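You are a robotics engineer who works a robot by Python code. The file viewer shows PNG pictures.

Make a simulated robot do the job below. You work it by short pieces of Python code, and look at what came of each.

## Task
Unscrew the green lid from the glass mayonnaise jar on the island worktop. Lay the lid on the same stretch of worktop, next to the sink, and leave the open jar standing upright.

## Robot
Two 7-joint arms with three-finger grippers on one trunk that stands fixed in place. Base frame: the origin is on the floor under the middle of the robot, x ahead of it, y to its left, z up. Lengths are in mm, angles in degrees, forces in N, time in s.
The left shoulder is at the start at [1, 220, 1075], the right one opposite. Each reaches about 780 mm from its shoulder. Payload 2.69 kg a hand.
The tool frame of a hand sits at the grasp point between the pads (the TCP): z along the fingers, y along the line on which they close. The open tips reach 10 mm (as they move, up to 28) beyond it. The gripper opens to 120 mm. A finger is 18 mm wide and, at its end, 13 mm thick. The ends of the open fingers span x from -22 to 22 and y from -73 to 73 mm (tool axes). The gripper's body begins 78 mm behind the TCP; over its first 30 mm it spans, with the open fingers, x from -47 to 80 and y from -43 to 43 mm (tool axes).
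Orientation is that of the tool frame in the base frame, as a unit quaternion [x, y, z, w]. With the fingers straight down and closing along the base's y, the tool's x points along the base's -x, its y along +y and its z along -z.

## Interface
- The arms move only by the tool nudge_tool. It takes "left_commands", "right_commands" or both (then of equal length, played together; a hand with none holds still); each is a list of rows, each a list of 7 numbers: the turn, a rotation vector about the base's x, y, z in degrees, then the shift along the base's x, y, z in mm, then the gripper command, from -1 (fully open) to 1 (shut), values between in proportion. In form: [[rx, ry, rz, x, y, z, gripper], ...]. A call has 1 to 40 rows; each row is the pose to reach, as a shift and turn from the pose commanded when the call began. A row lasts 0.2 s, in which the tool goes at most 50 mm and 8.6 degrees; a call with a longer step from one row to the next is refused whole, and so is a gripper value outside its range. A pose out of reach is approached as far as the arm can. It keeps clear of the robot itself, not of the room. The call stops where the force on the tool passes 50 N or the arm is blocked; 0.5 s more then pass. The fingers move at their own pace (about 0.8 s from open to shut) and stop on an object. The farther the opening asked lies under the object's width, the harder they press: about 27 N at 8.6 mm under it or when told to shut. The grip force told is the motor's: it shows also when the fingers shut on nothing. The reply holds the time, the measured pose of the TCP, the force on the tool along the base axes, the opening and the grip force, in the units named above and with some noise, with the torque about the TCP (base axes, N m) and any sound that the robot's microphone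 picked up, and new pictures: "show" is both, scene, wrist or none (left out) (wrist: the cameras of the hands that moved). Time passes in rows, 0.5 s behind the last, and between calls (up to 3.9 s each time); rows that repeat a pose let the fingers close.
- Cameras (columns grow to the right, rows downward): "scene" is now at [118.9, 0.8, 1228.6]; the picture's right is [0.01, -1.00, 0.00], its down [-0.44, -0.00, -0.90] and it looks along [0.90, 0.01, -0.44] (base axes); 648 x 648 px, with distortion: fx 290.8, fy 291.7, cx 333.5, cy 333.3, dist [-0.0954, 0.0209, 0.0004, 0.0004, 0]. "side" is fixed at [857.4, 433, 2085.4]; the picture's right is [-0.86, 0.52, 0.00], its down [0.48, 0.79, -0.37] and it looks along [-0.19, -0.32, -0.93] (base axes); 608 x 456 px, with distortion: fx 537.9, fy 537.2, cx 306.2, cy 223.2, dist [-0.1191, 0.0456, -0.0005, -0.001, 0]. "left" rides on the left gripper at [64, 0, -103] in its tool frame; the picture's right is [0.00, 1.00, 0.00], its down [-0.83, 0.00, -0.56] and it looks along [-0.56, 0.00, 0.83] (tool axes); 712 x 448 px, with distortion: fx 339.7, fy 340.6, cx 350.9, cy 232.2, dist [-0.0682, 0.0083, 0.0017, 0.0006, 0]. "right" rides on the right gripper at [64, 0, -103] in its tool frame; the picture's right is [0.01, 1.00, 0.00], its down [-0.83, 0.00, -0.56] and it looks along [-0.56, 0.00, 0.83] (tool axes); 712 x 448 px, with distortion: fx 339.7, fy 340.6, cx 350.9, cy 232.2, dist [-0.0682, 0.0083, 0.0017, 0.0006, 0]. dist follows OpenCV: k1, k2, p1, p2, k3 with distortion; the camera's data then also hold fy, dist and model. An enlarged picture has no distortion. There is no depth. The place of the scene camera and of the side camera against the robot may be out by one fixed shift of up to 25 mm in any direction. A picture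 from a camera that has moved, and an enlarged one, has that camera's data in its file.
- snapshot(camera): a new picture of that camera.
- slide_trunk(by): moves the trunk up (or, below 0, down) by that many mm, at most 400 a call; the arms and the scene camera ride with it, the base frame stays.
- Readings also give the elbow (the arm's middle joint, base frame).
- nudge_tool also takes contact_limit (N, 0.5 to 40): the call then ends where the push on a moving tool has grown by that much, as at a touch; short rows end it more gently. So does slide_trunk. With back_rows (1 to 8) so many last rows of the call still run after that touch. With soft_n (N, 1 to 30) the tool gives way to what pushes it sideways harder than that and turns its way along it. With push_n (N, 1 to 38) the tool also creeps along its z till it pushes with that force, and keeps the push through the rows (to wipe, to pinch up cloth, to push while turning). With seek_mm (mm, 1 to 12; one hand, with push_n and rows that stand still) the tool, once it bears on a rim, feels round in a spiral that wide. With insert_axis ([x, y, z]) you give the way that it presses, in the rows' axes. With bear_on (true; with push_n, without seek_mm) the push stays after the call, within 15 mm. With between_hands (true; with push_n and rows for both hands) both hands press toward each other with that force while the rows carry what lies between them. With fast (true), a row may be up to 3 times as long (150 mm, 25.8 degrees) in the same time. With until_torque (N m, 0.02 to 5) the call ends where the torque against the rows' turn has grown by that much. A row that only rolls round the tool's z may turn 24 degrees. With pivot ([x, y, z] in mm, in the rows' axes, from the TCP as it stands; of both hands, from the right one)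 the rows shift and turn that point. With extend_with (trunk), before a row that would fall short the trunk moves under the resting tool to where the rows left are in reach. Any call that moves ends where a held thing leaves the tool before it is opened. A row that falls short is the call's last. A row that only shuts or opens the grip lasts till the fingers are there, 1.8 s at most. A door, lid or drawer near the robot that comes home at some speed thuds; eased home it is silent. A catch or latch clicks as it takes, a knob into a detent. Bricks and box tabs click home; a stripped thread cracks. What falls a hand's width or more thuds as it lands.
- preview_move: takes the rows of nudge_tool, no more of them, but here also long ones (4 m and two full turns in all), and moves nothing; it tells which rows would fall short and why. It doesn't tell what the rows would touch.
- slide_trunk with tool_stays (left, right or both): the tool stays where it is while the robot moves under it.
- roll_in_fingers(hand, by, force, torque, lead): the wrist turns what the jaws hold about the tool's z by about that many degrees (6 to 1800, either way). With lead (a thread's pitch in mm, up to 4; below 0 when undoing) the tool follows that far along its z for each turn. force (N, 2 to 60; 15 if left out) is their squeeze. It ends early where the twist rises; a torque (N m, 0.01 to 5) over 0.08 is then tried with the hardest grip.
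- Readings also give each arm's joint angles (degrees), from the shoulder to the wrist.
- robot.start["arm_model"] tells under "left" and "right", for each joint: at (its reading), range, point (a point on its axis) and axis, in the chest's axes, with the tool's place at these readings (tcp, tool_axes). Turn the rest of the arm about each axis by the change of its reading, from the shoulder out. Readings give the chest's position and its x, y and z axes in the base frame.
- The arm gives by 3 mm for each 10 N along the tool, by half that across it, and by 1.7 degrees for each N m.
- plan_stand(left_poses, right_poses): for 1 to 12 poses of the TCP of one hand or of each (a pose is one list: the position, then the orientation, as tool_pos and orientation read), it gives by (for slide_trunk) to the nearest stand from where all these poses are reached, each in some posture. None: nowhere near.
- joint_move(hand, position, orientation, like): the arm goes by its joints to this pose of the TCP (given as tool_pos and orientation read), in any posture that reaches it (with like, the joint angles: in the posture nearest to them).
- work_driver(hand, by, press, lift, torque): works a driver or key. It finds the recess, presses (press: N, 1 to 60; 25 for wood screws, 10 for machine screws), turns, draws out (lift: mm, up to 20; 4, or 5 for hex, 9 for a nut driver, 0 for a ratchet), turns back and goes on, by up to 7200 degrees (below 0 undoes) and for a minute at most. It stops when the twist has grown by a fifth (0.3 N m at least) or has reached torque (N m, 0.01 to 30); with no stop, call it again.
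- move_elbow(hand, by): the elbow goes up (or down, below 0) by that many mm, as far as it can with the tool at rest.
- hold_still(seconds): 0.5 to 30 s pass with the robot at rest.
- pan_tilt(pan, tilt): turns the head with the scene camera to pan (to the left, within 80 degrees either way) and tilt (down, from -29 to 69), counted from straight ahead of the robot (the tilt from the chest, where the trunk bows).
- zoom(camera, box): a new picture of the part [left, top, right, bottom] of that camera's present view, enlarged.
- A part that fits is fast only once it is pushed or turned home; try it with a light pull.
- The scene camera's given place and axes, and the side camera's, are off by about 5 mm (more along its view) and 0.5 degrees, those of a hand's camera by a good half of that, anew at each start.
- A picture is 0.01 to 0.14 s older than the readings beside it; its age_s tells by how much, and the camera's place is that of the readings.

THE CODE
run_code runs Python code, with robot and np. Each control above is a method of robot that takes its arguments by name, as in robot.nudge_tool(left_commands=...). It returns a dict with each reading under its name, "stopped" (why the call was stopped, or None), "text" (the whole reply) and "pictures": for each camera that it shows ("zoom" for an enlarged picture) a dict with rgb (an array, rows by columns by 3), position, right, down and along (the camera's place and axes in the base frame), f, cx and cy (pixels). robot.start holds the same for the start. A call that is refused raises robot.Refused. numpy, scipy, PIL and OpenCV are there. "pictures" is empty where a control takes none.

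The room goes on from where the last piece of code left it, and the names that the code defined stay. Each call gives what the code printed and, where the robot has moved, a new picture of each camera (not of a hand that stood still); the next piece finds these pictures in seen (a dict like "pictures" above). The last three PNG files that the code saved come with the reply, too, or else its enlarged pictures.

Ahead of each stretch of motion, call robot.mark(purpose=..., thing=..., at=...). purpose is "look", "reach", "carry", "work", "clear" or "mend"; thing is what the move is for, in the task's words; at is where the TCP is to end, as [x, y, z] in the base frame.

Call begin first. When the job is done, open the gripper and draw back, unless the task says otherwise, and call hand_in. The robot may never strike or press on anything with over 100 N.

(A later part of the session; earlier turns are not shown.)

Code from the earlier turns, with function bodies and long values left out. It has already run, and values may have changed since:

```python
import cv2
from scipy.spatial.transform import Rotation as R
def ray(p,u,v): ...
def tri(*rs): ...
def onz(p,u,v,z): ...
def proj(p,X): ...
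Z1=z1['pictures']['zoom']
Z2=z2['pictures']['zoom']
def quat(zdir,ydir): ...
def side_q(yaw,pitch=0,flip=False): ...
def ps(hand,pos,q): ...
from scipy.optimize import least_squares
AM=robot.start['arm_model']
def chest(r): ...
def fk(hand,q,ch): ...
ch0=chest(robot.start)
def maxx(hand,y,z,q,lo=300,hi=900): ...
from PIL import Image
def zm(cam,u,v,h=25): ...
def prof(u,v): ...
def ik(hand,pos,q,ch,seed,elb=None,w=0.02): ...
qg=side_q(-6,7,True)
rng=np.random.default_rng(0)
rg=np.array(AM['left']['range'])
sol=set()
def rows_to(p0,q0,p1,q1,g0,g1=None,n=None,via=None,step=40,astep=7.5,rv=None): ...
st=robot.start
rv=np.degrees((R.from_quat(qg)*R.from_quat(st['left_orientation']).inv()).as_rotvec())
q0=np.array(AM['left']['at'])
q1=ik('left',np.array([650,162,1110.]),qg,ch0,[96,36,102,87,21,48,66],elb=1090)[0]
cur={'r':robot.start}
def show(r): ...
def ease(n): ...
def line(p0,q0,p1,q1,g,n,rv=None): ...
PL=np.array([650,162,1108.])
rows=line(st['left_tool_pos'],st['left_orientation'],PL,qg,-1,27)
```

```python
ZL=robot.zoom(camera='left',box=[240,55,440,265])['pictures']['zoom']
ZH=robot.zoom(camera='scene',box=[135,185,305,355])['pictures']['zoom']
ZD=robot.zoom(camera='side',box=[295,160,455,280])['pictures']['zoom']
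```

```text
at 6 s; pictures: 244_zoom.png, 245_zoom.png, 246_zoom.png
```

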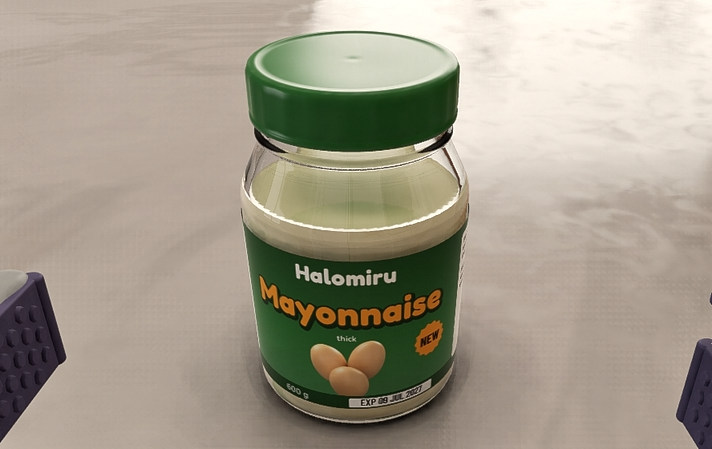

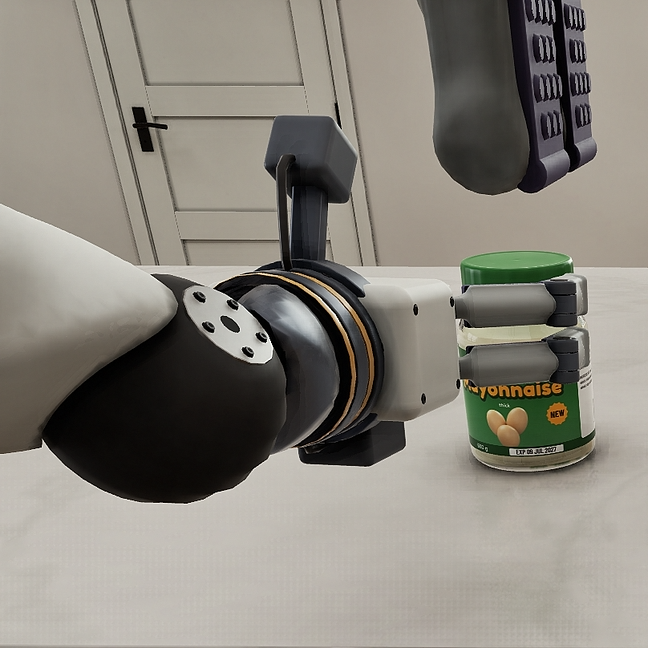

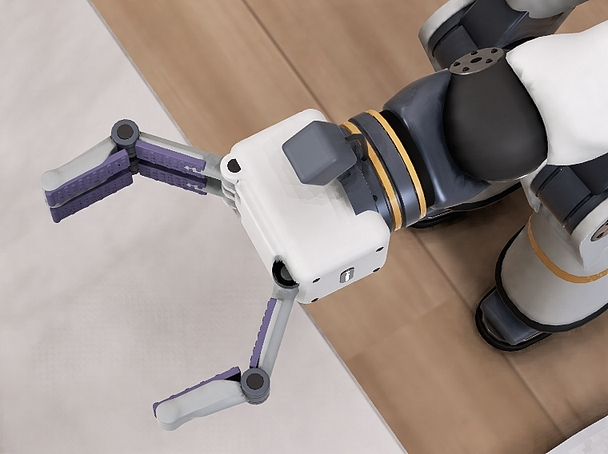

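```python
def pose(h,r=None):
    r=r or cur['r'];return np.array(r[h+'_tool_pos']),R.from_quat(r[h+'_orientation'])
def tool_plane(p,u,v,h,axis,val):
    P,Q=pose(h);o,d=ray(p,u,v);o=Q.inv().apply(o-P);d=Q.inv().apply(d)
    return o+d*(val-o[axis])/d[axis]
for uv in ((368,467),(405,447),(300,461),(190,503),(335,118)):
    print(uv,[tool_plane(ZH,*uv,'left',1,y) for y in (-15,0,15)])
print('top',tri(ray(ZL,353,59),ray(Z2,291,188)),tri(ray(ZL,353,59),ray(Z2,291,188),ray(Z1,308,150)))
o,d=ray(ZL,353,59)
o1,d1=ray(ZL,246,75);o2,d2=ray(ZL,459,72)
a=np.arccos((d1[:2]@d2[:2])/np.linalg.norm(d1[:2])/np.linalg.norm(d2[:2]))
for D in (69,70,71):
    s=D/2/np.sin(a/2);print(D,o+d*s/np.linalg.norm(d[:2]))
for z in (985,990,995): print(onz(ZL,352,423,z))
```

```text
(368, 467) [array([-59.72, -15.  , -71.79]), array([ -51.96,    0.  , -100.97]), array([ -44.2 ,   15.  , -130.15])]
(405, 447) [array([-59.3 , -15.  , -30.71]), array([-51.56,   0.  , -62.56]), array([-43.83,  15.  , -94.4 ])]
(300, 461) [array([ -43.12,  -15.  , -129.09]), array([ -36.44,    0.  , -154.55]), array([ -29.75,   15.  , -180.01])]
(190, 503) [array([ -40.77,  -15.  , -201.68]), array([ -34.24,    0.  , -222.43]), array([ -27.71,   15.  , -243.18])]
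(335, 118) [array([ 92.79, -15.  , -66.12]), array([ 90.65,   0.  , -95.67]), array([  88.51,   15.  , -125.21])]
top (array([ 785.91,  149.59, 1118.67]), [5.0, 5.0]) (array([ 785.56,  150.25, 1118.19]), [4.2, 5.8, 1.6])
69 [ 796.42  153.61 1114.18]
70 [ 799.92  153.35 1113.16]
71 [ 803.41  153.1  1112.14]
[761.67 160.61 985.  ]
[756.49 160.88 990.  ]
[751.3  161.14 995.  ]
at 6 s; pictures: none, as the robot has not moved
```

```python
robot.mark(purpose='reach',thing='mayonnaise jar',at=[650,161,1043])
show(robot.slide_trunk(by=-65))
```

```text
time_s: 7.3
left_tool_pos: [649.6, 161.5, 1044.3]
left_orientation: [0.747, -0.038, 0.663, 0.034]
left_wrist_force: [0.9, -0.3, -0.3]
left_moment: [0.03, 0.0, 0.01]
left_grip_width: 119.9
left_gripper_force: 0.1
left_joint angles: [148.6, 36.7, 53.9, 102.4, 19.5, 46.9, 106.7]
left_elbow: [251.9, 378.0, 1134.5]
right_tool_pos: [285.7, -31.4, 1147.9]
right_orientation: [0.0, 1.0, 0.0, -0.013]
right_wrist_force: [0.3, -0.6, -0.6]
right_moment: [-0.02, -0.02, 0.0]
right_grip_width: 119.9
right_gripper_force: 0.1
right_joint angles: [169.9, 12.6, 87.2, 74.9, -34.5, -112.0, 72.3]
right_elbow: [202.2, -254.0, 1246.9]
trunk travel left (down, up): [-373.0, 65.0]
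chest position: [25.2, 0.1, 1011.5]
chest axes: [[0.9238, 0.0, -0.383], [0.0, 1.0, 0.0001], [0.383, 0.0, 0.9238]]
head pan, tilt: [0.4, 26.0]
at 7 s; pictures: scene, right, left, side
```

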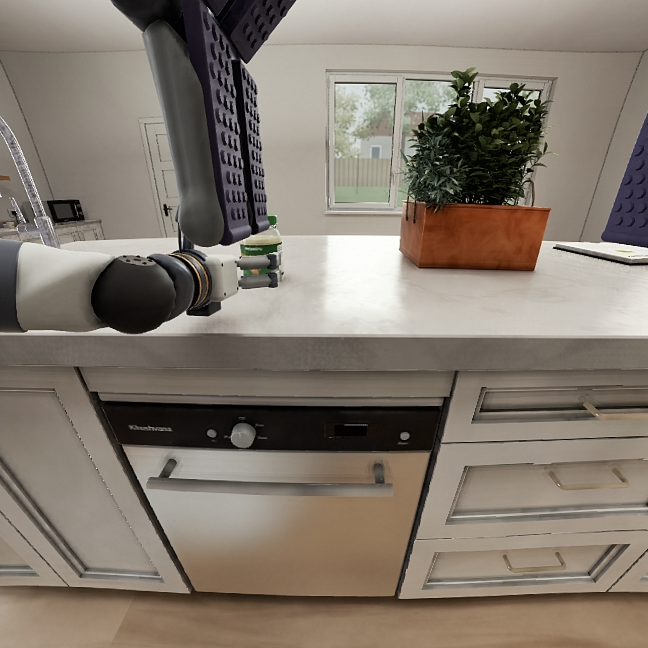

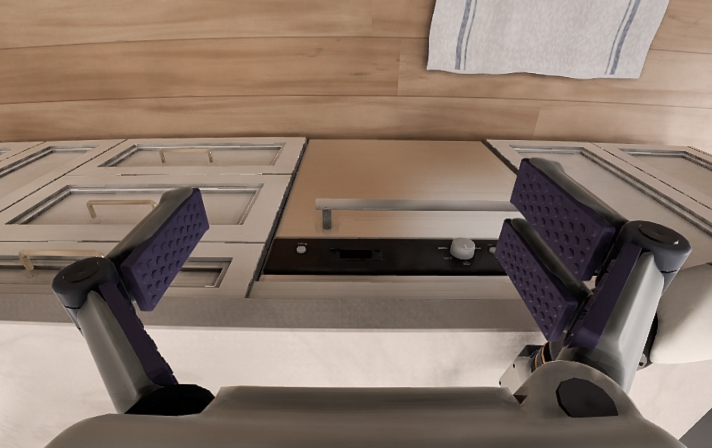

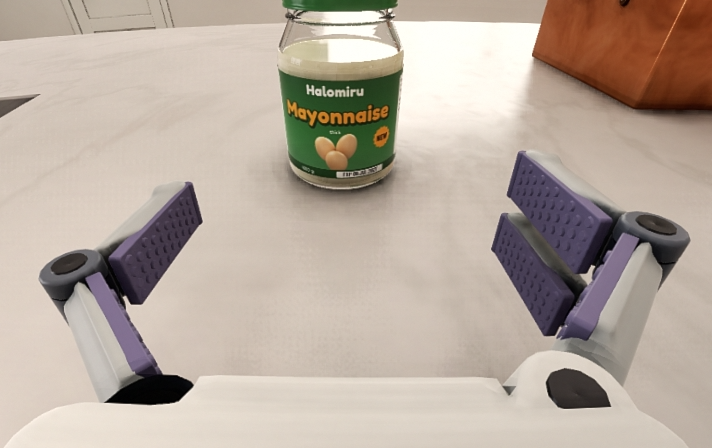

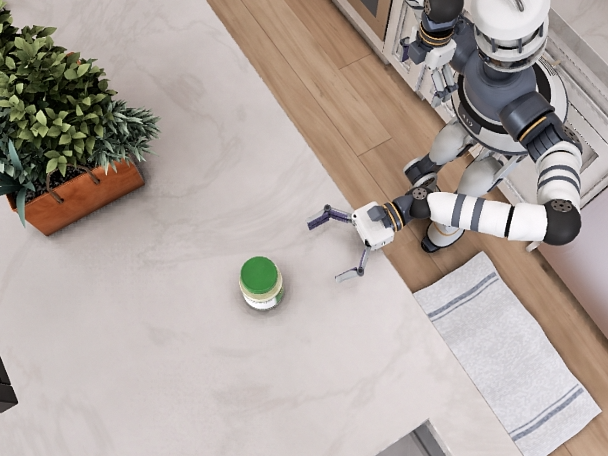

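```python
ZL2=robot.zoom(camera='left',box=[240,0,440,210])['pictures']['zoom']
print(seen['scene']['position'])
P,Q=pose('left')
rows=line(P,Q.as_quat(),[798,154,1042],Q.as_quat(),-1,7)
print(robot.preview_move(left_commands=rows)['text'])
g1=cv2.cvtColor(ZL['rgb'],cv2.COLOR_RGB2GRAY);g2=cv2.cvtColor(ZL2['rgb'],cv2.COLOR_RGB2GRAY)
sf=cv2.SIFT_create();k1,d1=sf.detectAndCompute(g1,None);k2,d2=sf.detectAndCompute(g2,None)
for m,n in cv2.BFMatcher().knnMatch(d1,d2,k=2):
    if m.distance<0.6*n.distance:
        a=k1[m.queryIdx].pt;b=k2[m.trainIdx].pt
        if 240<a[0]<470:
            x,e=tri(ray(ZL,*a),ray(ZL2,*b))
            if e[0]<1.5: print(np.round(a),x,e,'axis x',round(x[0]+np.sqrt(max(0,42.2**2-(x[1]-154)**2)),1))
```

```text
[ 182.6    0.7 1154.6]
every row is in reach
[272. 292.] [ 780.39  187.18 1037.88] [0.1, 0.1] axis x 806.5
[279. 295.] [ 776.33  184.44 1038.78] [0.2, 0.2] axis x 805.6
[280. 310.] [ 777.66  184.96 1031.24] [0.2, 0.2] axis x 806.3
[283. 299.] [ 775.02  182.94 1037.78] [0.3, 0.3] axis x 805.7
[288. 315.] [ 774.33  181.84 1030.88] [0.2, 0.2] axis x 806.1
[290. 301.] [ 773.4   180.7  1037.67] [0.1, 0.1] axis x 806.1
[292. 384.] [775.95 183.49 996.05] [0.3, 0.3] axis x 806.1
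[293. 314.] [ 773.34  180.09 1032.25] [0.2, 0.2] axis x 806.5
[295. 394.] [775.15 182.65 991.23] [0.2, 0.2] axis x 806.1
[298. 304.] [ 771.05  177.71 1038.05] [0.2, 0.2] axis x 806.0
[298. 277.] [ 770.74  176.81 1049.63] [0.2, 0.2] axis x 806.2
[298. 277.] [ 770.74  176.81 1049.63] [0.2, 0.2] axis x 806.2
[298. 273.] [ 769.57  176.6  1051.98] [0.2, 0.2] axis x 805.2
[301. 396.] [773.17 180.08 991.33] [0.1, 0.1] axis x 806.3
[302. 269.] [ 769.98  175.28 1053.3 ] [0.2, 0.2] axis x 806.4
[302. 276.] [ 769.65  175.31 1050.48] [0.2, 0.2] axis x 806.1
[303. 390.] [772.22 178.96 995.61] [0.2, 0.2] axis x 806.2
[303. 390.] [772.22 178.96 995.61] [0.2, 0.2] axis x 806.2
[306. 315.] [ 768.75  175.13 1034.62] [0.2, 0.2] axis x 805.3
[306. 268.] [ 768.96  173.7  1054.15] [0.2, 0.2] axis x 806.3
[307. 279.] [ 769.07  173.74 1049.55] [0.2, 0.2] axis x 806.4
[310. 308.] [ 768.19  173.32 1037.97] [0.2, 0.2] axis x 805.7
[313. 317.] [ 768.44  172.62 1033.44] [0.2, 0.2] axis x 806.3
[316. 308.] [ 767.57  171.39 1038.04] [0.2, 0.2] axis x 806.0
[326. 271.] [ 765.7   167.07 1054.54] [0.2, 0.2] axis x 805.8
[326. 271.] [ 765.7   167.07 1054.54] [0.2, 0.2] axis x 805.8
[328. 282.] [ 765.88  166.64 1049.7 ] [0.2, 0.2] axis x 806.1
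[330. 279.] [ 765.89  165.81 1050.89] [0.2, 0.2] axis x 806.4
[330. 279.] [ 765.89  165.81 1050.89] [0.2, 0.2] axis x 806.4
[338. 280.] [ 764.77  163.06 1051.11] [0.2, 0.2] axis x 806.0
[341. 370.] [ 765.09  163.68 1010.47] [0.2, 0.2] axis x 806.2
[341. 401.] [765.32 164.46 993.9 ] [0.1, 0.1] axis x 806.2
[341. 327.] [ 764.86  162.59 1030.62] [0.2, 0.2] axis x 806.2
[342. 322.] [ 764.98  162.38 1032.72] [0.2, 0.2] axis x 806.3
[342. 322.] [ 764.98  162.38 1032.72] [0.2, 0.2] axis x 806.3
[346. 406.] [765.03 162.4  991.68] [0.2, 0.2] axis x 806.4
[346. 406.] [765.03 162.4  991.68] [0.2, 0.2] axis x 806.4
[346. 355.] [ 762.94  161.39 1018.96] [0.2, 0.2] axis x 804.5
[346. 355.] [ 762.94  161.39 1018.96] [0.2, 0.2] axis x 804.5
[348. 276.] [ 764.07  159.7  1052.8 ] [0.2, 0.2] axis x 805.9
[348. 276.] [ 764.07  159.7  1052.8 ] [0.2, 0.2] axis x 805.9
[350. 399.] [764.62 160.63 995.15] [0.2, 0.2] axis x 806.3
[350. 399.] [764.62 160.63 995.15] [0.2, 0.2] axis x 806.3
[352. 313.] [ 763.37  158.73 1037.62] [0.1, 0.1] axis x 805.3
[353. 402.] [764.43 159.3  993.6 ] [0.4, 0.4] axis x 806.3
[354. 323.] [ 764.71  157.96 1032.5 ] [0.2, 0.2] axis x 806.7
[361. 277.] [ 763.59  155.26 1052.51] [0.1, 0.1] axis x 805.8
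[365. 275.] [ 763.66  153.79 1053.18] [0.2, 0.2] axis x 805.9
[365. 275.] [ 763.66  153.79 1053.18] [0.2, 0.2] axis x 805.9
[365. 402.] [764.46 154.63 993.33] [0.3, 0.3] axis x 806.7
[368. 277.] [ 763.14  152.56 1052.63] [0.2, 0.2] axis x 805.3
[369. 271.] [ 763.73  152.48 1054.46] [0.2, 0.2] axis x 805.9
[369. 283.] [ 763.88  152.49 1049.41] [0.2, 0.2] axis x 806.1
[369. 351.] [ 762.29  153.01 1020.91] [0.1, 0.1] axis x 804.5
[372. 274.] [ 763.68  151.42 1053.33] [0.2, 0.2] axis x 805.8
[372. 274.] [ 763.68  151.42 1053.33] [0.2, 0.2] axis x 805.8
[375. 275.] [ 763.58  150.4  1052.8 ] [0.2, 0.2] axis x 805.6
[376. 404.] [763.83 150.5  992.4 ] [0.2, 0.2] axis x 805.9
[376. 276.] [ 763.35  149.75 1052.42] [0.3, 0.3] axis x 805.3
[377. 322.] [ 764.28  149.76 1032.59] [0.2, 0.2] axis x 806.3
[377. 322.] [ 764.28  149.76 1032.59] [0.2, 0.2] axis x 806.3
[380. 384.] [ 763.87  148.28 1002.95] [0.6, 0.6] axis x 805.7
[381. 280.] [ 763.56  148.34 1050.75] [0.2, 0.2] axis x 805.4
[382. 311.] [ 764.21  147.95 1037.15] [0.2, 0.2] axis x 806.0
[382. 311.] [ 764.21  147.95 1037.15] [0.2, 0.2] axis x 806.0
[383. 323.] [ 763.43  147.51 1032.55] [0.2, 0.2] axis x 805.1
[386. 274.] [ 764.06  146.36 1052.59] [0.2, 0.2] axis x 805.6
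[387. 280.] [ 764.58  145.93 1049.75] [0.2, 0.2] axis x 806.0
[387. 280.] [ 764.58  145.93 1049.75] [0.2, 0.2] axis x 806.0
[391. 278.] [ 765.03  144.63 1050.24] [0.2, 0.2] axis x 806.2
[392. 314.] [ 764.71  144.12 1035.2 ] [0.2, 0.2] axis x 805.7
[393. 279.] [ 765.19  143.73 1049.68] [0.1, 0.1] axis x 806.1
[393. 279.] [ 765.19  143.73 1049.68] [0.1, 0.1] axis x 806.1
[394. 273.] [ 764.47  143.66 1052.46] [0.2, 0.2] axis x 805.4
[395. 323.] [ 765.21  143.04 1030.59] [0.1, 0.1] axis x 806.0
[397. 318.] [ 765.54  142.18 1032.79] [0.1, 0.1] axis x 806.0
[403. 320.] [ 766.24  139.87 1030.93] [0.2, 0.2] axis x 806.0
[408. 297.] [ 766.47  138.17 1040.86] [0.2, 0.2] axis x 805.6
[412. 318.] [ 767.29  136.28 1031.09] [0.2, 0.2] axis x 805.6
[412. 300.] [ 766.66  136.53 1039.13] [0.2, 0.2] axis x 805.1
[412. 318.] [ 767.22  136.26 1031.12] [0.2, 0.2] axis x 805.5
[412. 309.] [ 767.4   136.25 1034.68] [0.2, 0.2] axis x 805.7
[414. 307.] [ 767.8   135.38 1035.43] [0.2, 0.2] axis x 805.7
[415. 313.] [ 767.65  134.92 1032.63] [0.4, 0.4] axis x 805.3
[417. 344.] [ 768.47  133.65 1017.55] [0.2, 0.2] axis x 805.4
[425. 302.] [ 769.73  131.13 1035.99] [0.2, 0.2] axis x 805.2
[430. 380.] [772.38 127.29 995.46] [0.2, 0.2] axis x 805.1
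[433. 384.] [773.04 125.78 992.4 ] [0.3, 0.3] axis x 804.4
[437. 293.] [ 772.56  126.41 1037.67] [0.0, 0.0] axis x 804.5
[437. 293.] [ 772.56  126.41 1037.67] [0.0, 0.0] axis x 804.5
[438. 297.] [ 773.6   125.69 1035.22] [0.2, 0.2] axis x 804.9
[440. 299.] [ 773.73  124.73 1034.21] [0.2, 0.2] axis x 804.1
[444. 311.] [ 773.24  122.96 1028.9 ] [0.3, 0.3] axis x 801.8
at 7 s; pictures: scene, side, 249_zoom.png
```

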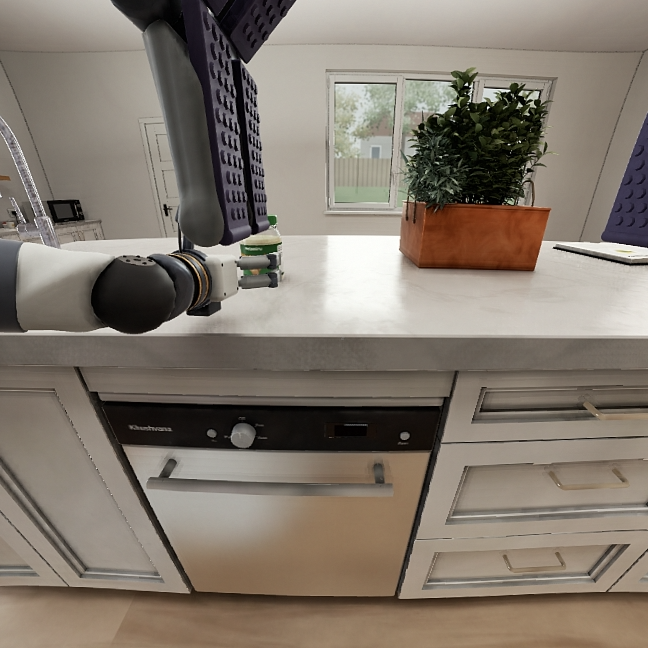

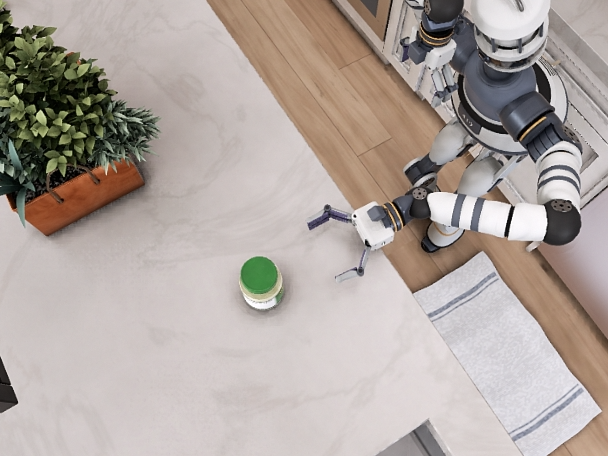

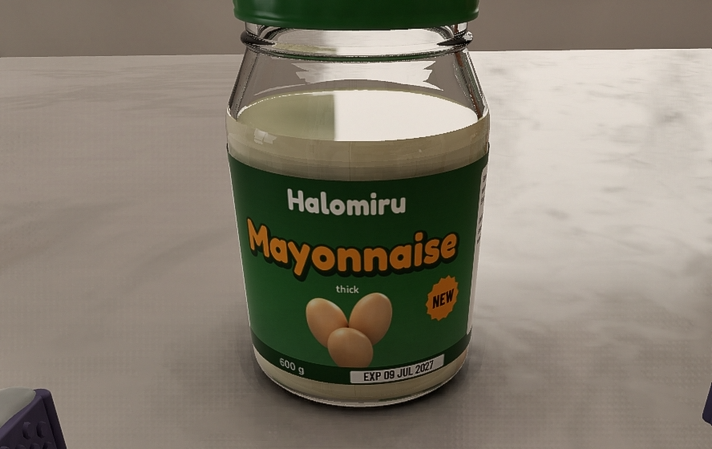

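```python
P,Q=pose('left')
G=np.array([803,153,1039.])
rows=line(P,Q.as_quat(),G,Q.as_quat(),-1,8)
pv=robot.preview_move(left_commands=rows)['text'];print(pv)
if pv.startswith('every'):
    robot.mark(purpose='reach',thing='mayonnaise jar',at=list(G))
    show(robot.nudge_tool(left_commands=rows))
```

```text
every row is in reach
time_s: 9.5
left_tool_pos: [802.9, 154.4, 1037.4]
left_orientation: [0.747, -0.039, 0.663, 0.034]
left_wrist_force: [0.1, 0.1, -0.3]
left_moment: [0.01, -0.01, 0.01]
left_grip_width: 119.9
left_gripper_force: 0.0
left_joint angles: [131.2, 8.7, 46.5, 38.1, 41.3, 13.1, 93.8]
left_elbow: [325.3, 242.4, 1079.7]
right_tool_pos: [287.7, -32.1, 1145.4]
right_orientation: [0.0, 1.0, 0.0, -0.014]
right_wrist_force: [0.4, 0.6, 0.2]
right_moment: [0.02, 0.0, -0.05]
right_grip_width: 119.9
right_gripper_force: 0.0
right_joint angles: [169.7, 12.6, 87.1, 74.8, -34.5, -112.0, 72.2]
right_elbow: [201.2, -260.0, 1248.1]
left joints allow a turn about the tool's z of: [320.0, -150.0]
trunk travel left (down, up): [-373.0, 65.0]
chest position: [25.4, 0.2, 1011.6]
chest axes: [[0.9237, 0.0, -0.383], [0.0, 1.0, 0.0], [0.383, 0.0, 0.9237]]
head pan, tilt: [0.4, 26.0]
at 10 s; pictures: scene, left, side
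```

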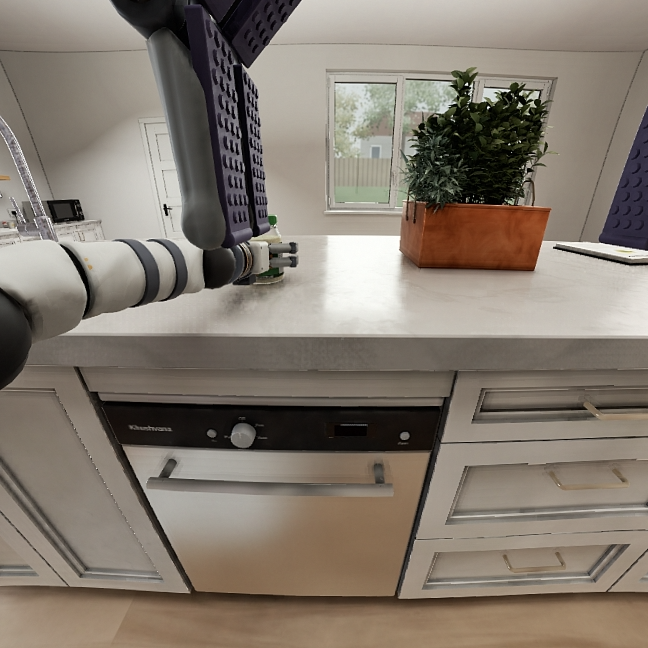

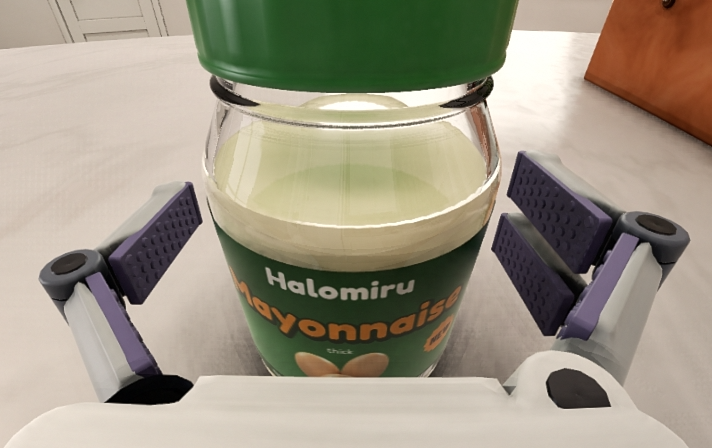

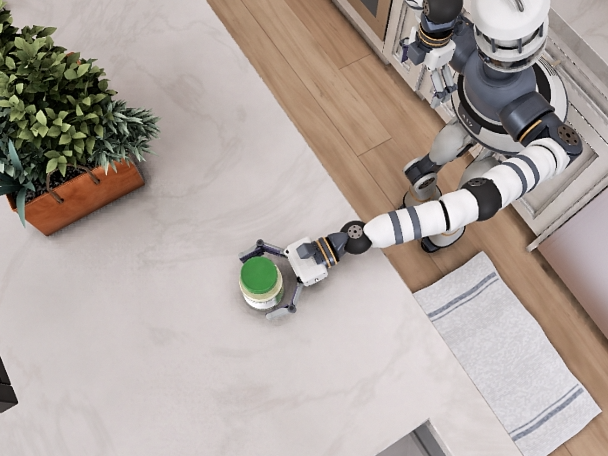

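```python
def axis_from_sil(p,uv1,uv2,D):
    o,d1=ray(p,*uv1);_,d2=ray(p,*uv2)
    a1=np.arctan2(d1[1],d1[0]);a2=np.arctan2(d2[1],d2[0]);a=(a1+a2)/2
    s=D/2/np.sin(abs(a1-a2)/2);return o[:2]+s*np.array([np.cos(a),np.sin(a)])
print(axis_from_sil(seen['left'],(188,10),(516,10),70),axis_from_sil(seen['left'],(217,230),(489,225),84.4))
robot.mark(purpose='reach',thing='mayonnaise jar',at=list(G))
show(robot.nudge_tool(left_commands=[[0,0,0,0,0,0,1]]*2))
```

```text
[799.22 153.99] [799.42 154.1 ]
time_s: 10.9
left_tool_pos: [803.7, 153.6, 1037.6]
left_orientation: [0.746, -0.037, 0.664, 0.033]
left_wrist_force: [-0.7, -0.4, -0.6]
left_mean force: [-0.12, -0.03, 0.26]
left_moment: [-0.05, 0.03, -0.04]
left_grip_width: 82.3
left_gripper_force: 26.7
left_joint angles: [131.1, 8.8, 46.9, 38.2, 40.5, 13.3, 94.1]
left_elbow: [324.8, 244.3, 1076.5]
right_tool_pos: [287.7, -32.1, 1145.3]
right_orientation: [0.0, 1.0, 0.0, -0.014]
right_wrist_force: [0.4, -0.7, 0.2]
right_mean force: [-0.24, -0.04, 0.16]
right_moment: [0.03, 0.06, 0.01]
right_grip_width: 119.9
right_gripper_force: 0.1
right_joint angles: [169.7, 12.6, 87.1, 74.8, -34.5, -112.0, 72.2]
right_elbow: [201.2, -260.0, 1248.1]
left joints allow a turn about the tool's z of: [320.0, -150.0]
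trunk travel left (down, up): [-373.0, 65.0]
chest position: [25.5, 0.2, 1011.6]
chest axes: [[0.9237, 0.0, -0.3831], [0.0, 1.0, 0.0], [0.3831, 0.0, 0.9237]]
head pan, tilt: [0.4, 26.0]
at 11 s; pictures: scene, left, side
```

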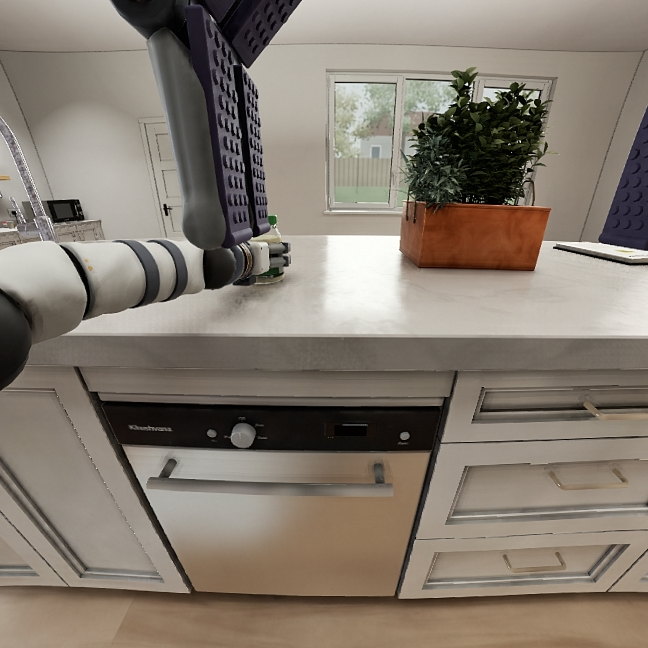

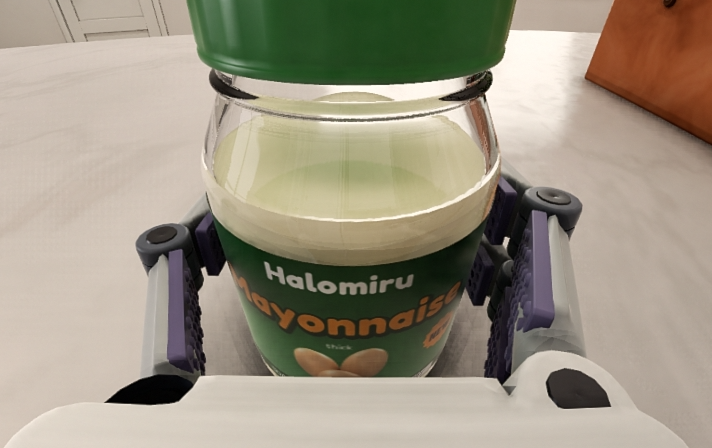

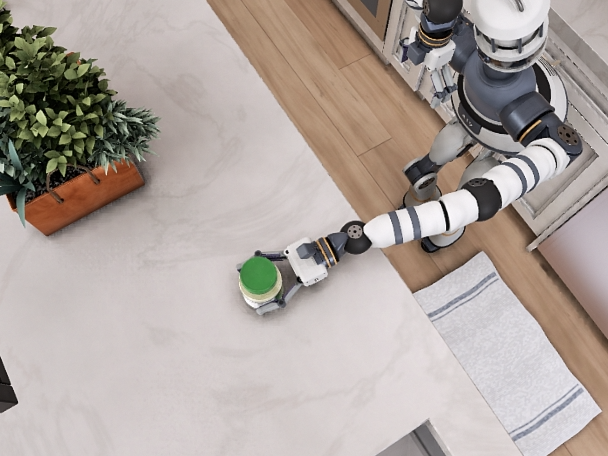

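```python
r=cur['r'];ch=chest(r)
PG,QG=pose('left');IMG_grasp=seen['left']
print(axis_from_sil(seen['left'],(188,10),(516,10),70))
for J,yaw in (((420,-30,965),-60),((420,-10,980),-55),((430,-40,990),-55),((420,-20,950),-55)):
    J=np.array(J,float)
    ql=(R.from_euler('z',yaw+6,degrees=True)*QG).as_quat()
    print(J,yaw,'L',*ik('left',J,ql,ch,r['left_joint angles'],elb=980))
    for up in (82,125):
        print('    R',*ik('right',J+[0,0,up],[0,1,0,0],ch,r['right_joint angles']))
```

```text
[798.46 153.92]
[420. -30. 965.] -60 L [105.5  49.4  94.6 133.7  17.   26.   70. ] 0.0 0.0 [254. 423. 980.]
    R [ 154.7    9.1   77.6   67.6  -49.7 -101.6   58.1] 0.0 0.0 [ 264. -239. 1195.]
    R [ 157.3    4.9   78.5   56.1  -48.4 -108.8   53.7] 0.0 0.0 [ 256. -218. 1206.]
[420. -10. 980.] -55 L [104.5  52.1  99.1 137.9  20.   32.9  69.1] 0.0 0.0 [244. 433. 980.]
    R [ 155.4    4.    78.    60.3  -48.6 -104.2   56.9] 0.0 0.0 [ 262. -213. 1198.]
    R [ 157.8   -1.3   78.4   46.2  -47.8 -112.2   51.3] 0.0 0.0 [ 253. -186. 1206.]
[430. -40. 990.] -55 L [105.2  44.5 100.6 133.9  21.7  37.   68. ] 0.0 0.0 [270. 405. 980.]
    R [ 155.6    7.4   77.6   59.5  -49.7 -106.4   53.3] 0.0 0.0 [ 262. -230. 1199.]
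    R [ 157.9    1.4   77.7   44.6  -49.3 -114.4   47.2] 0.0 0.0 [ 253. -200. 1207.]
[420. -20. 950.] -55 L [106.   50.1  90.  137.    5.3  32.8  80.2] 0.0 0.0 [251. 426. 980.]
    R [153.6   8.4  77.2  69.3 -50.  -99.3  59.5] 0.0 0.0 [ 268. -235. 1191.]
    R [ 156.3    4.7   78.3   58.7  -48.5 -106.3   55.5] 0.0 0.0 [ 259. -216. 1202.]
at 11 s; pictures: none, as the robot has not moved
```

```python
from scipy.interpolate import PchipInterpolator
def path(P0,Q0,wps,n,g,check=True):
    # wps: list of (pos, Rotation); smooth path, eased
    ps_=np.array([P0]+[w[0] for w in wps],float)-P0
    rs=np.array([np.zeros(3)]+[np.degrees((w[1]*Q0.inv()).as_rotvec()) for w in wps])
    seg=np.maximum(np.linalg.norm(np.diff(ps_,axis=0),axis=1),np.linalg.norm(np.diff(rs,axis=0),axis=1)*5.5)
    s=np.concatenate([[0],np.cumsum(seg)]);s/=s[-1]
    f=PchipInterpolator(s,np.hstack([rs,ps_]))
    t=ease(n);X=f(t)
    gs=np.interp(t,s,g) if np.ndim(g) else [g]*n
    rows=[[float(v) for v in x]+[float(gg)] for x,gg in zip(X,gs)]
    if check:
        A=np.vstack([np.zeros(6),X])
        Rs=R.from_rotvec(np.radians(A[:,:3]))
        print('max step',np.linalg.norm(np.diff(A[:,3:],axis=0),axis=1).max().round(1),np.degrees((Rs[1:]*Rs[:-1].inv()).magnitude()).max().round(1))
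    return rows
def yawed(Q,a): return R.from_euler('z',a,degrees=True)*Q
J=np.array([425,-25,965.])
wps=[([798,153,1062],QG),([700,128,1072],yawed(QG,-12)),([560,62,1070],yawed(QG,-33)),([465,3,1052],yawed(QG,-48)),([429,-22,1005],yawed(QG,-53)),(J,yawed(QG,-54))]
rows=path(PG,QG,wps,22,1)
pv=robot.preview_move(left_commands=rows)['text'];print(pv)
if pv.startswith('every'):
    robot.mark(purpose='carry',thing='mayonnaise jar',at=list(J))
    show(robot.nudge_tool(left_commands=rows))
```

```text
max step 34.2 4.4
every row is in reach
time_s: 15.7
left_tool_pos: [423.7, -25.6, 964.4]
left_orientation: [0.649, -0.372, 0.574, 0.332]
left_wrist_force: [0.6, -0.2, -9.2]
left_moment: [-0.05, -0.03, 0.03]
left_grip_width: 82.3
left_gripper_force: 26.7
left_joint angles: [123.3, 49.0, 74.4, 132.9, -6.5, 23.0, 100.5]
left_elbow: [251.3, 420.4, 1038.2]
right_tool_pos: [288.2, -32.1, 1145.1]
right_orientation: [0.001, 1.0, 0.0, -0.016]
right_wrist_force: [0.0, -0.1, 0.1]
right_moment: [-0.02, -0.02, -0.03]
right_grip_width: 119.9
right_gripper_force: 0.1
right_joint angles: [169.5, 12.7, 87.0, 75.2, -34.5, -111.7, 72.2]
right_elbow: [200.8, -257.8, 1250.9]
left joints allow a turn about the tool's z of: [350.0, -160.0]
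trunk travel left (down, up): [-373.0, 65.0]
chest position: [24.4, -0.6, 1015.1]
chest axes: [[0.9248, 0.0, -0.3804], [0.0, 1.0, 0.0], [0.3804, 0.0, 0.9248]]
head pan, tilt: [0.4, 26.0]
at 16 s; pictures: scene, left, side
```

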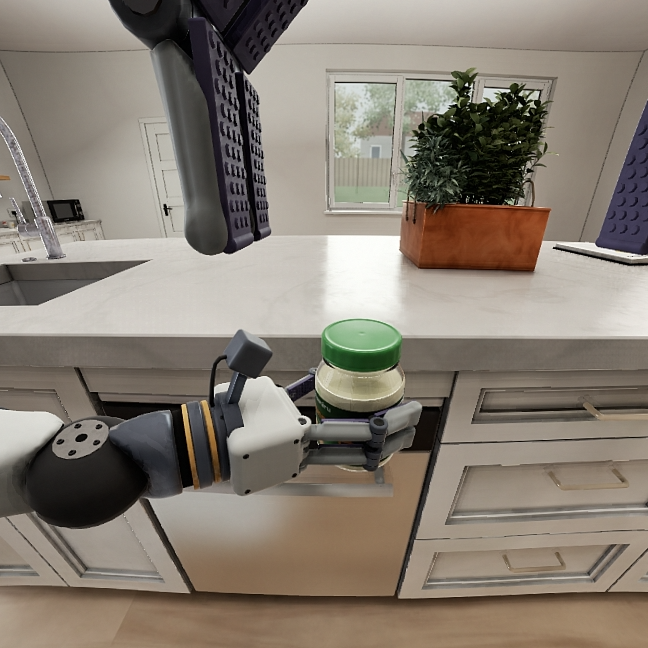

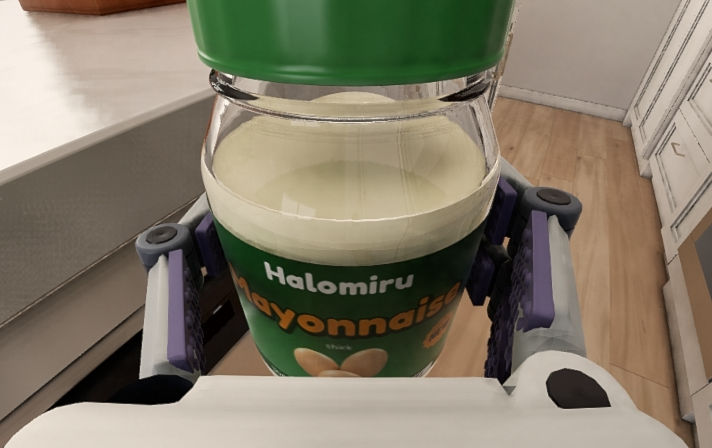

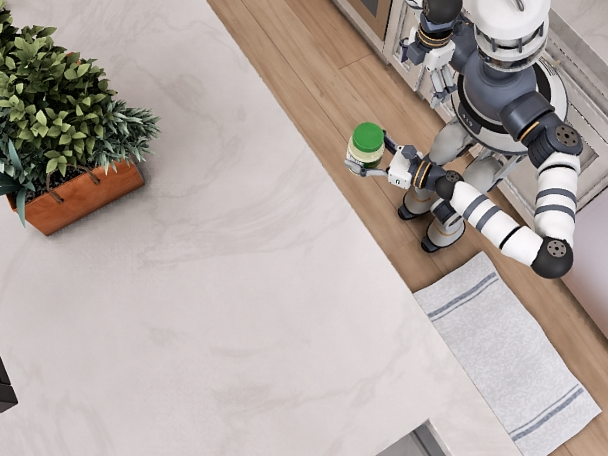

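```python
ZA=robot.zoom(camera='scene',box=[272,300,452,480])['pictures']['zoom']
ZB=robot.zoom(camera='side',box=[325,105,435,195])['pictures']['zoom']
ZC=robot.snapshot(camera='right')['pictures']['right']
Image.fromarray(ZA['rgb']).save('a.png');Image.fromarray(ZB['rgb']).save('b.png');Image.fromarray(ZC['rgb']).save('c.png')
```

```text
at 16 s; pictures: a.png, b.png, c.png
```

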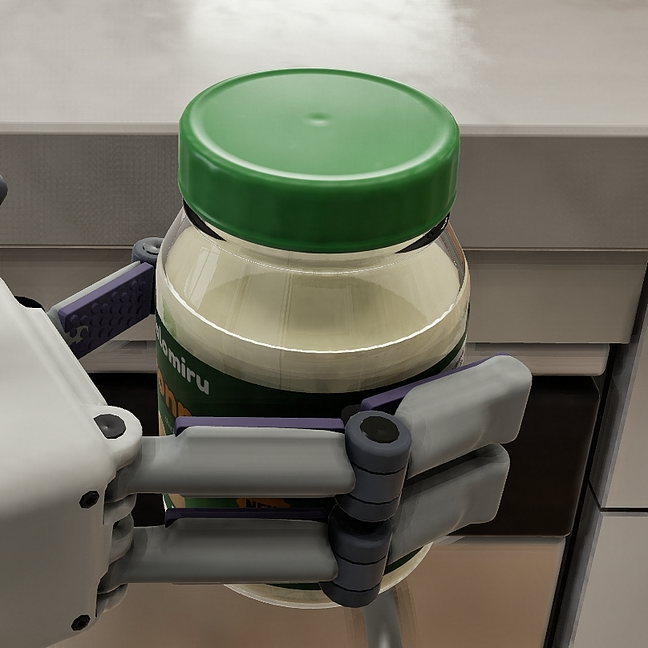

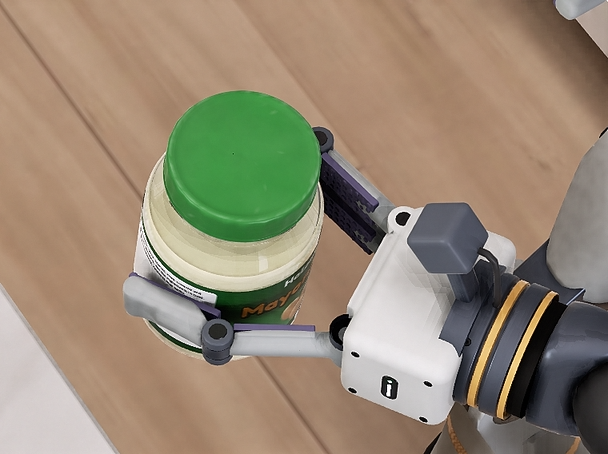

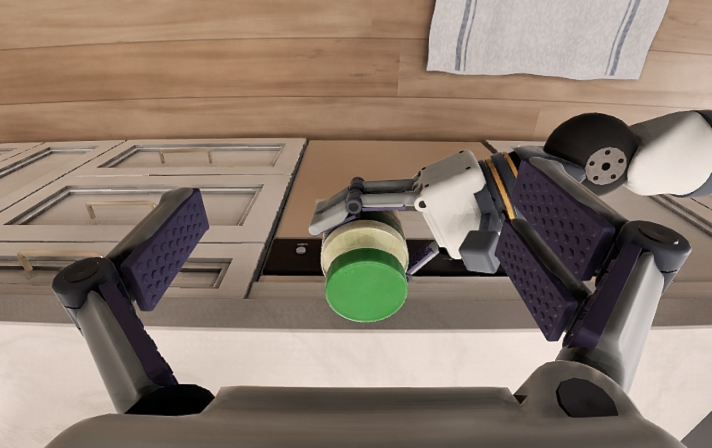

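```python
ZR=robot.zoom(camera='right',box=[290,195,440,335])['pictures']['zoom']
def green_contour(p,seed):
    hsv=cv2.cvtColor(p['rgb'],cv2.COLOR_RGB2HSV)
    m=((hsv[...,0]>42)&(hsv[...,0]<85)&(hsv[...,1]>70)).astype(np.uint8)
    m=cv2.morphologyEx(m,cv2.MORPH_OPEN,np.ones((3,3),np.uint8))
    n,lab=cv2.connectedComponents(m);m=(lab==lab[seed[1],seed[0]]).astype(np.uint8)
    c=max(cv2.findContours(m,cv2.RETR_EXTERNAL,cv2.CHAIN_APPROX_NONE)[0],key=len)[:,0]
    return c
def lid_pts(c,n,D,H,fil=2.0):
    n=n/np.linalg.norm(n);u=np.cross(n,[0.3,1,0.2]);u/=np.linalg.norm(u);v=np.cross(n,u)
    a=np.linspace(0,2*np.pi,120,endpoint=False);ring=np.outer(np.cos(a),u)+np.outer(np.sin(a),v)
    return np.vstack([c+ring*(D/2-fil),c-n*fil*.3+ring*(D/2-fil*.3),c-n*fil+ring*D/2,c-n*H+ring*D/2])
dirs=np.stack([np.cos(np.linspace(0,2*np.pi,48,endpoint=False)),np.sin(np.linspace(0,2*np.pi,48,endpoint=False))],1)
def sil_res(p,cont,pts):
    return (proj(p,pts)@dirs.T).max(0)-((cont@dirs.T).max(0)+0.5)
cR=green_contour(ZR,tuple(proj(ZR,[423,-22,1040])[0].astype(int)));cA=green_contour(ZA,(320,210));cB=green_contour(ZB,(244,160))
def fit1(p,c,D=70):
    f=lambda x:sil_res(p,c,lid_pts(x[:3],np.array([x[3],x[4],1]),D,x[5]))
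    s=least_squares(f,[423,-22,1040,0,0,18],x_scale=[1,1,1,.02,.02,1]);return s.x,np.abs(s.fun).mean()
for p,c in ((ZR,cR),(ZA,cA),(ZB,cB)): print(fit1(p,c))
def f(x):
    n=np.array([x[3],x[4],1]);sh=x[7:10]
    return np.concatenate([sil_res(ZR,cR,lid_pts(x[:3],n,x[6],x[5])),sil_res(ZA,cA,lid_pts(x[:3]-sh,n,x[6],x[5])),sil_res(ZB,cB,lid_pts(x[:3]-x[10:13],n,x[6],x[5])),[(x[6]-70)*3],(x[10:13]-sh)*.2])
s=least_squares(f,[423,-22,1040,0,0,18,70,12,5,-4,12,5,-4]);print(np.round(s.x,3).tolist(),np.abs(s.fun).mean())
print('left cam axis',axis_from_sil(seen['left'],(188,10),(516,10),70))
PLn,QLn=pose('left');print('rigid pred',PLn+(QLn*QG.inv()).apply(np.array([799,154,1113])-PG),(QLn*QG.inv()).apply([0,0,1]))
```

```text
(array([ 421.73,  -16.73, 1036.32,    0.03,   -0.01,   17.48]), np.float64(0.43637124174861136))
(array([ 408.67,  -22.14, 1045.11,    0.  ,   -0.  ,   16.1 ]), np.float64(0.37227266666743586))
(array([ 416.32,  -27.74, 1053.49,   -0.01,   -0.02,   17.02]), np.float64(0.27902348287046025))
[421.788, -16.68, 1035.495, 0.007, -0.004, 16.443, 70.265, 12.023, 5.581, -9.219, 7.056, 12.788, -13.554] 0.4035988596034388
left cam axis [420.07 -21.45]
rigid pred [ 421.67  -21.68 1039.82] [ 0.01 -0.    1.  ]
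at 16 s; pictures: 263_zoom.png
```

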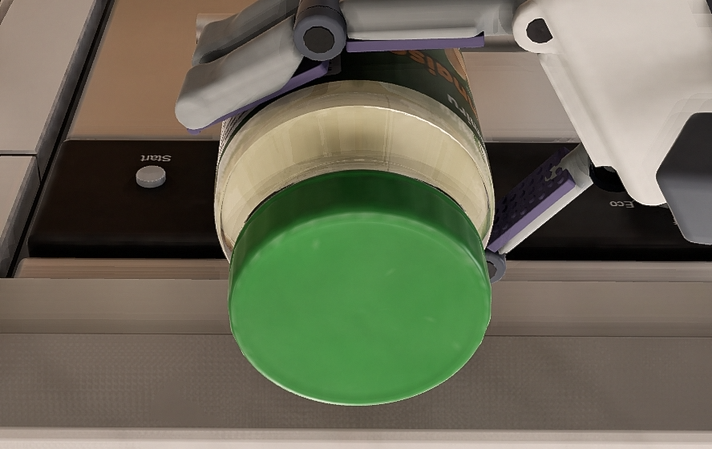

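```python
def gcmd(w): return 1-2*w/120.
PR,QR=pose('right');Qd=R.from_quat([0,1,0,0])
H=np.array([421.5,-20,1078.])
rows=path(PR,QR,[([385,-23,1120],Qd),([417,-20.5,1095],Qd),(H,Qd)],10,[-1,gcmd(92),gcmd(88),gcmd(88)])
pv=robot.preview_move(right_commands=rows)['text'];print(pv)
if pv.startswith('every'):
    robot.mark(purpose='reach',thing='green lid',at=list(H))
    show(robot.nudge_tool(right_commands=rows))
```

```text
max step 20.6 0.5
every row is in reach
time_s: 18.2
left_tool_pos: [423.9, -25.5, 964.5]
left_orientation: [0.649, -0.372, 0.574, 0.333]
left_wrist_force: [1.1, -0.3, -7.8]
left_moment: [-0.08, -0.04, -0.02]
left_grip_width: 82.3
left_gripper_force: 26.4
left_joint angles: [123.9, 49.0, 74.3, 133.0, -6.0, 23.1, 100.4]
left_elbow: [251.3, 420.4, 1038.2]
right_tool_pos: [421.5, -20.1, 1079.7]
right_orientation: [-0.002, 1.0, -0.001, 0.003]
right_wrist_force: [-0.2, -0.1, 0.0]
right_moment: [-0.02, 0.01, 0.0]
right_grip_width: 88.5
right_gripper_force: 0.0
right_joint angles: [156.9, 4.1, 77.7, 57.4, -48.3, -106.6, 54.5]
right_elbow: [256.1, -213.2, 1202.4]
right joints allow a turn about the tool's z of: [130.0, -230.0]
trunk travel left (down, up): [-373.0, 65.0]
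chest position: [25.9, 0.2, 1012.1]
chest axes: [[0.9234, 0.0, -0.3838], [0.0, 1.0, 0.0001], [0.3838, 0.0, 0.9234]]
head pan, tilt: [0.4, 26.0]
at 18 s; pictures: scene, right, side
```

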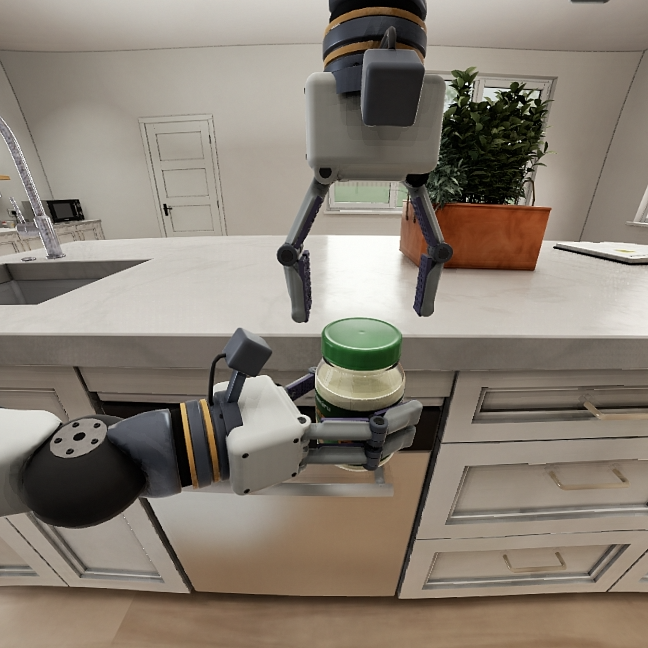

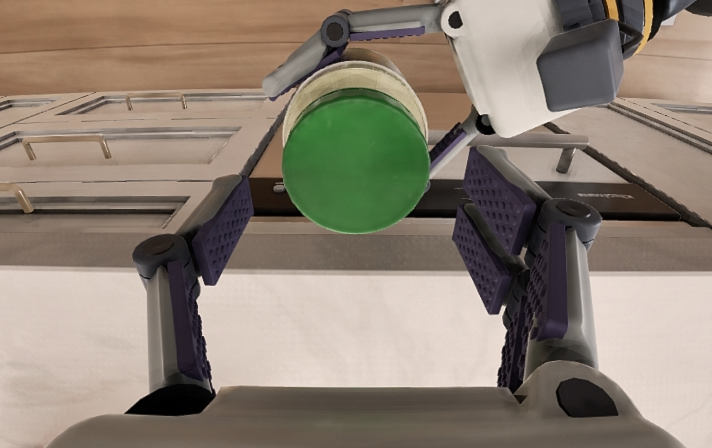

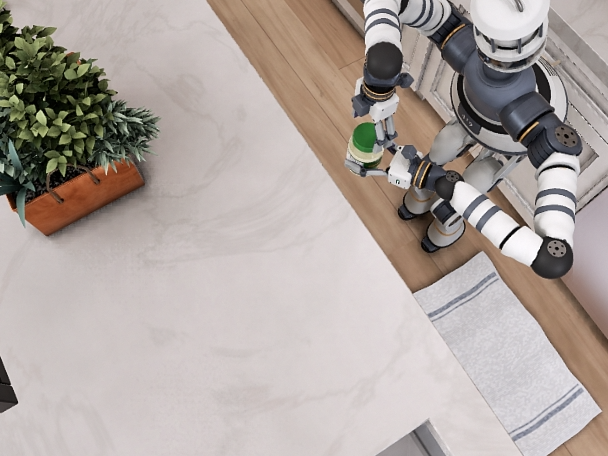

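```python
ZR2=robot.zoom(camera='right',box=[200,70,540,290])['pictures']['zoom']
ZA2=robot.zoom(camera='scene',box=[272,230,452,410])['pictures']['zoom']
c2=green_contour(ZR2,(330,200));print(fit1(ZR2,c2))
cA2=green_contour(ZA2,(320,420));print(fit1(ZA2,cA2))
PR,QR=pose('right')
for nm,pt in (('single tip in',[9,-44.2,21]),('single tip in2',[-9,-44.2,21]),('pair tip',[22,44.2,21]),('pair tip2',[-22,44.2,21])):
    X=PR+QR.apply(pt);print(nm,proj(ZR2,X),proj(ZA2,X-[12,4,-7]))
```

```text
(array([ 422.05,  -17.67, 1032.86,   -0.14,   -0.03,   41.6 ]), np.float64(1.6168399753215557))
(array([566.08, -50.91, 954.53,   0.36,   0.16,   0.38]), np.float64(1.27415616341438))
single tip in [[ 91.44 220.23]] [[528.16 304.67]]
single tip in2 [[106.96 298.05]] [[508.44 276.35]]
pair tip [[548.48 157.05]] [[137.34 328.04]]
pair tip2 [[510.37 348.19]] [[150.19 258.46]]
at 18 s; pictures: 267_zoom.png, 268_zoom.png
```

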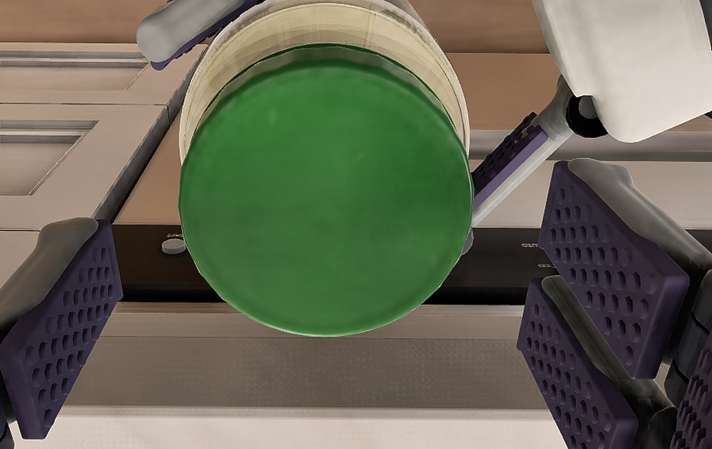

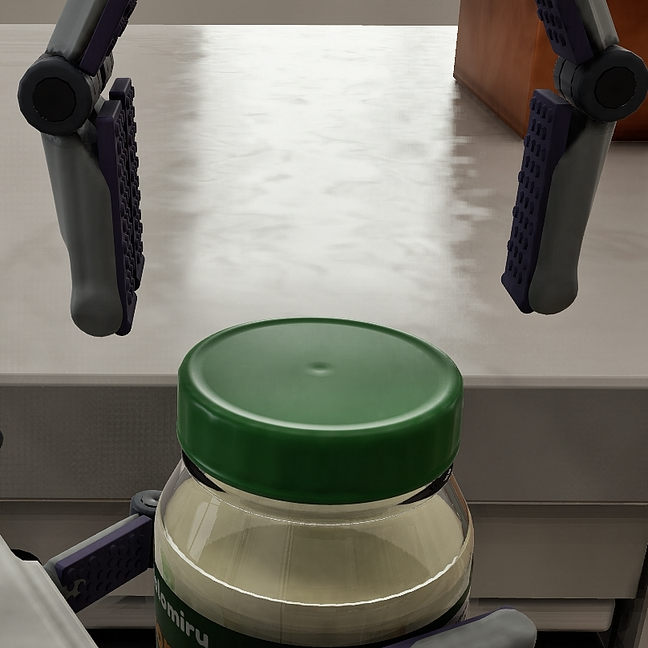

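```python
def shifted(p,du,dv,sh=(0,0,0)):
    q=dict(p);q['cx']=p['cx']+du;q['cy']=p['cy']+dv;q['position']=np.array(p['position'])+sh;return q
def fit_pos(p,c,x0,n=np.array([0,0,1.]),D=70.2,Hh=16.8):
    s=least_squares(lambda x:sil_res(p,c,lid_pts(x,n,D,Hh)),x0,loss='soft_l1');return s.x,np.abs(s.fun).mean()
print('right',fit_pos(shifted(ZR2,12,1),c2,[422,-20,1038]))
pa=shifted(ZA2,-6,5,(12,4,-7))
cA2=green_contour(ZA2,(320,460));print(cA2.min(0),cA2.max(0))
print('scene',fit_pos(pa,cA2,[422,-20,1038]))
print(tri(ray(pa,320,369),ray(shifted(ZR2,12,1),326,201)))
```

```text
right (array([ 422.84,  -20.32, 1034.53]), np.float64(1.5711982915589722))
[177 349] [462 503]
scene (array([ 423.7 ,  -19.8 , 1038.18]), np.float64(3.2474268867805995))
(array([ 415.28,  -19.67, 1042.33]), [0.5, 0.5])
at 18 s; pictures: none, as the robot has not moved
```

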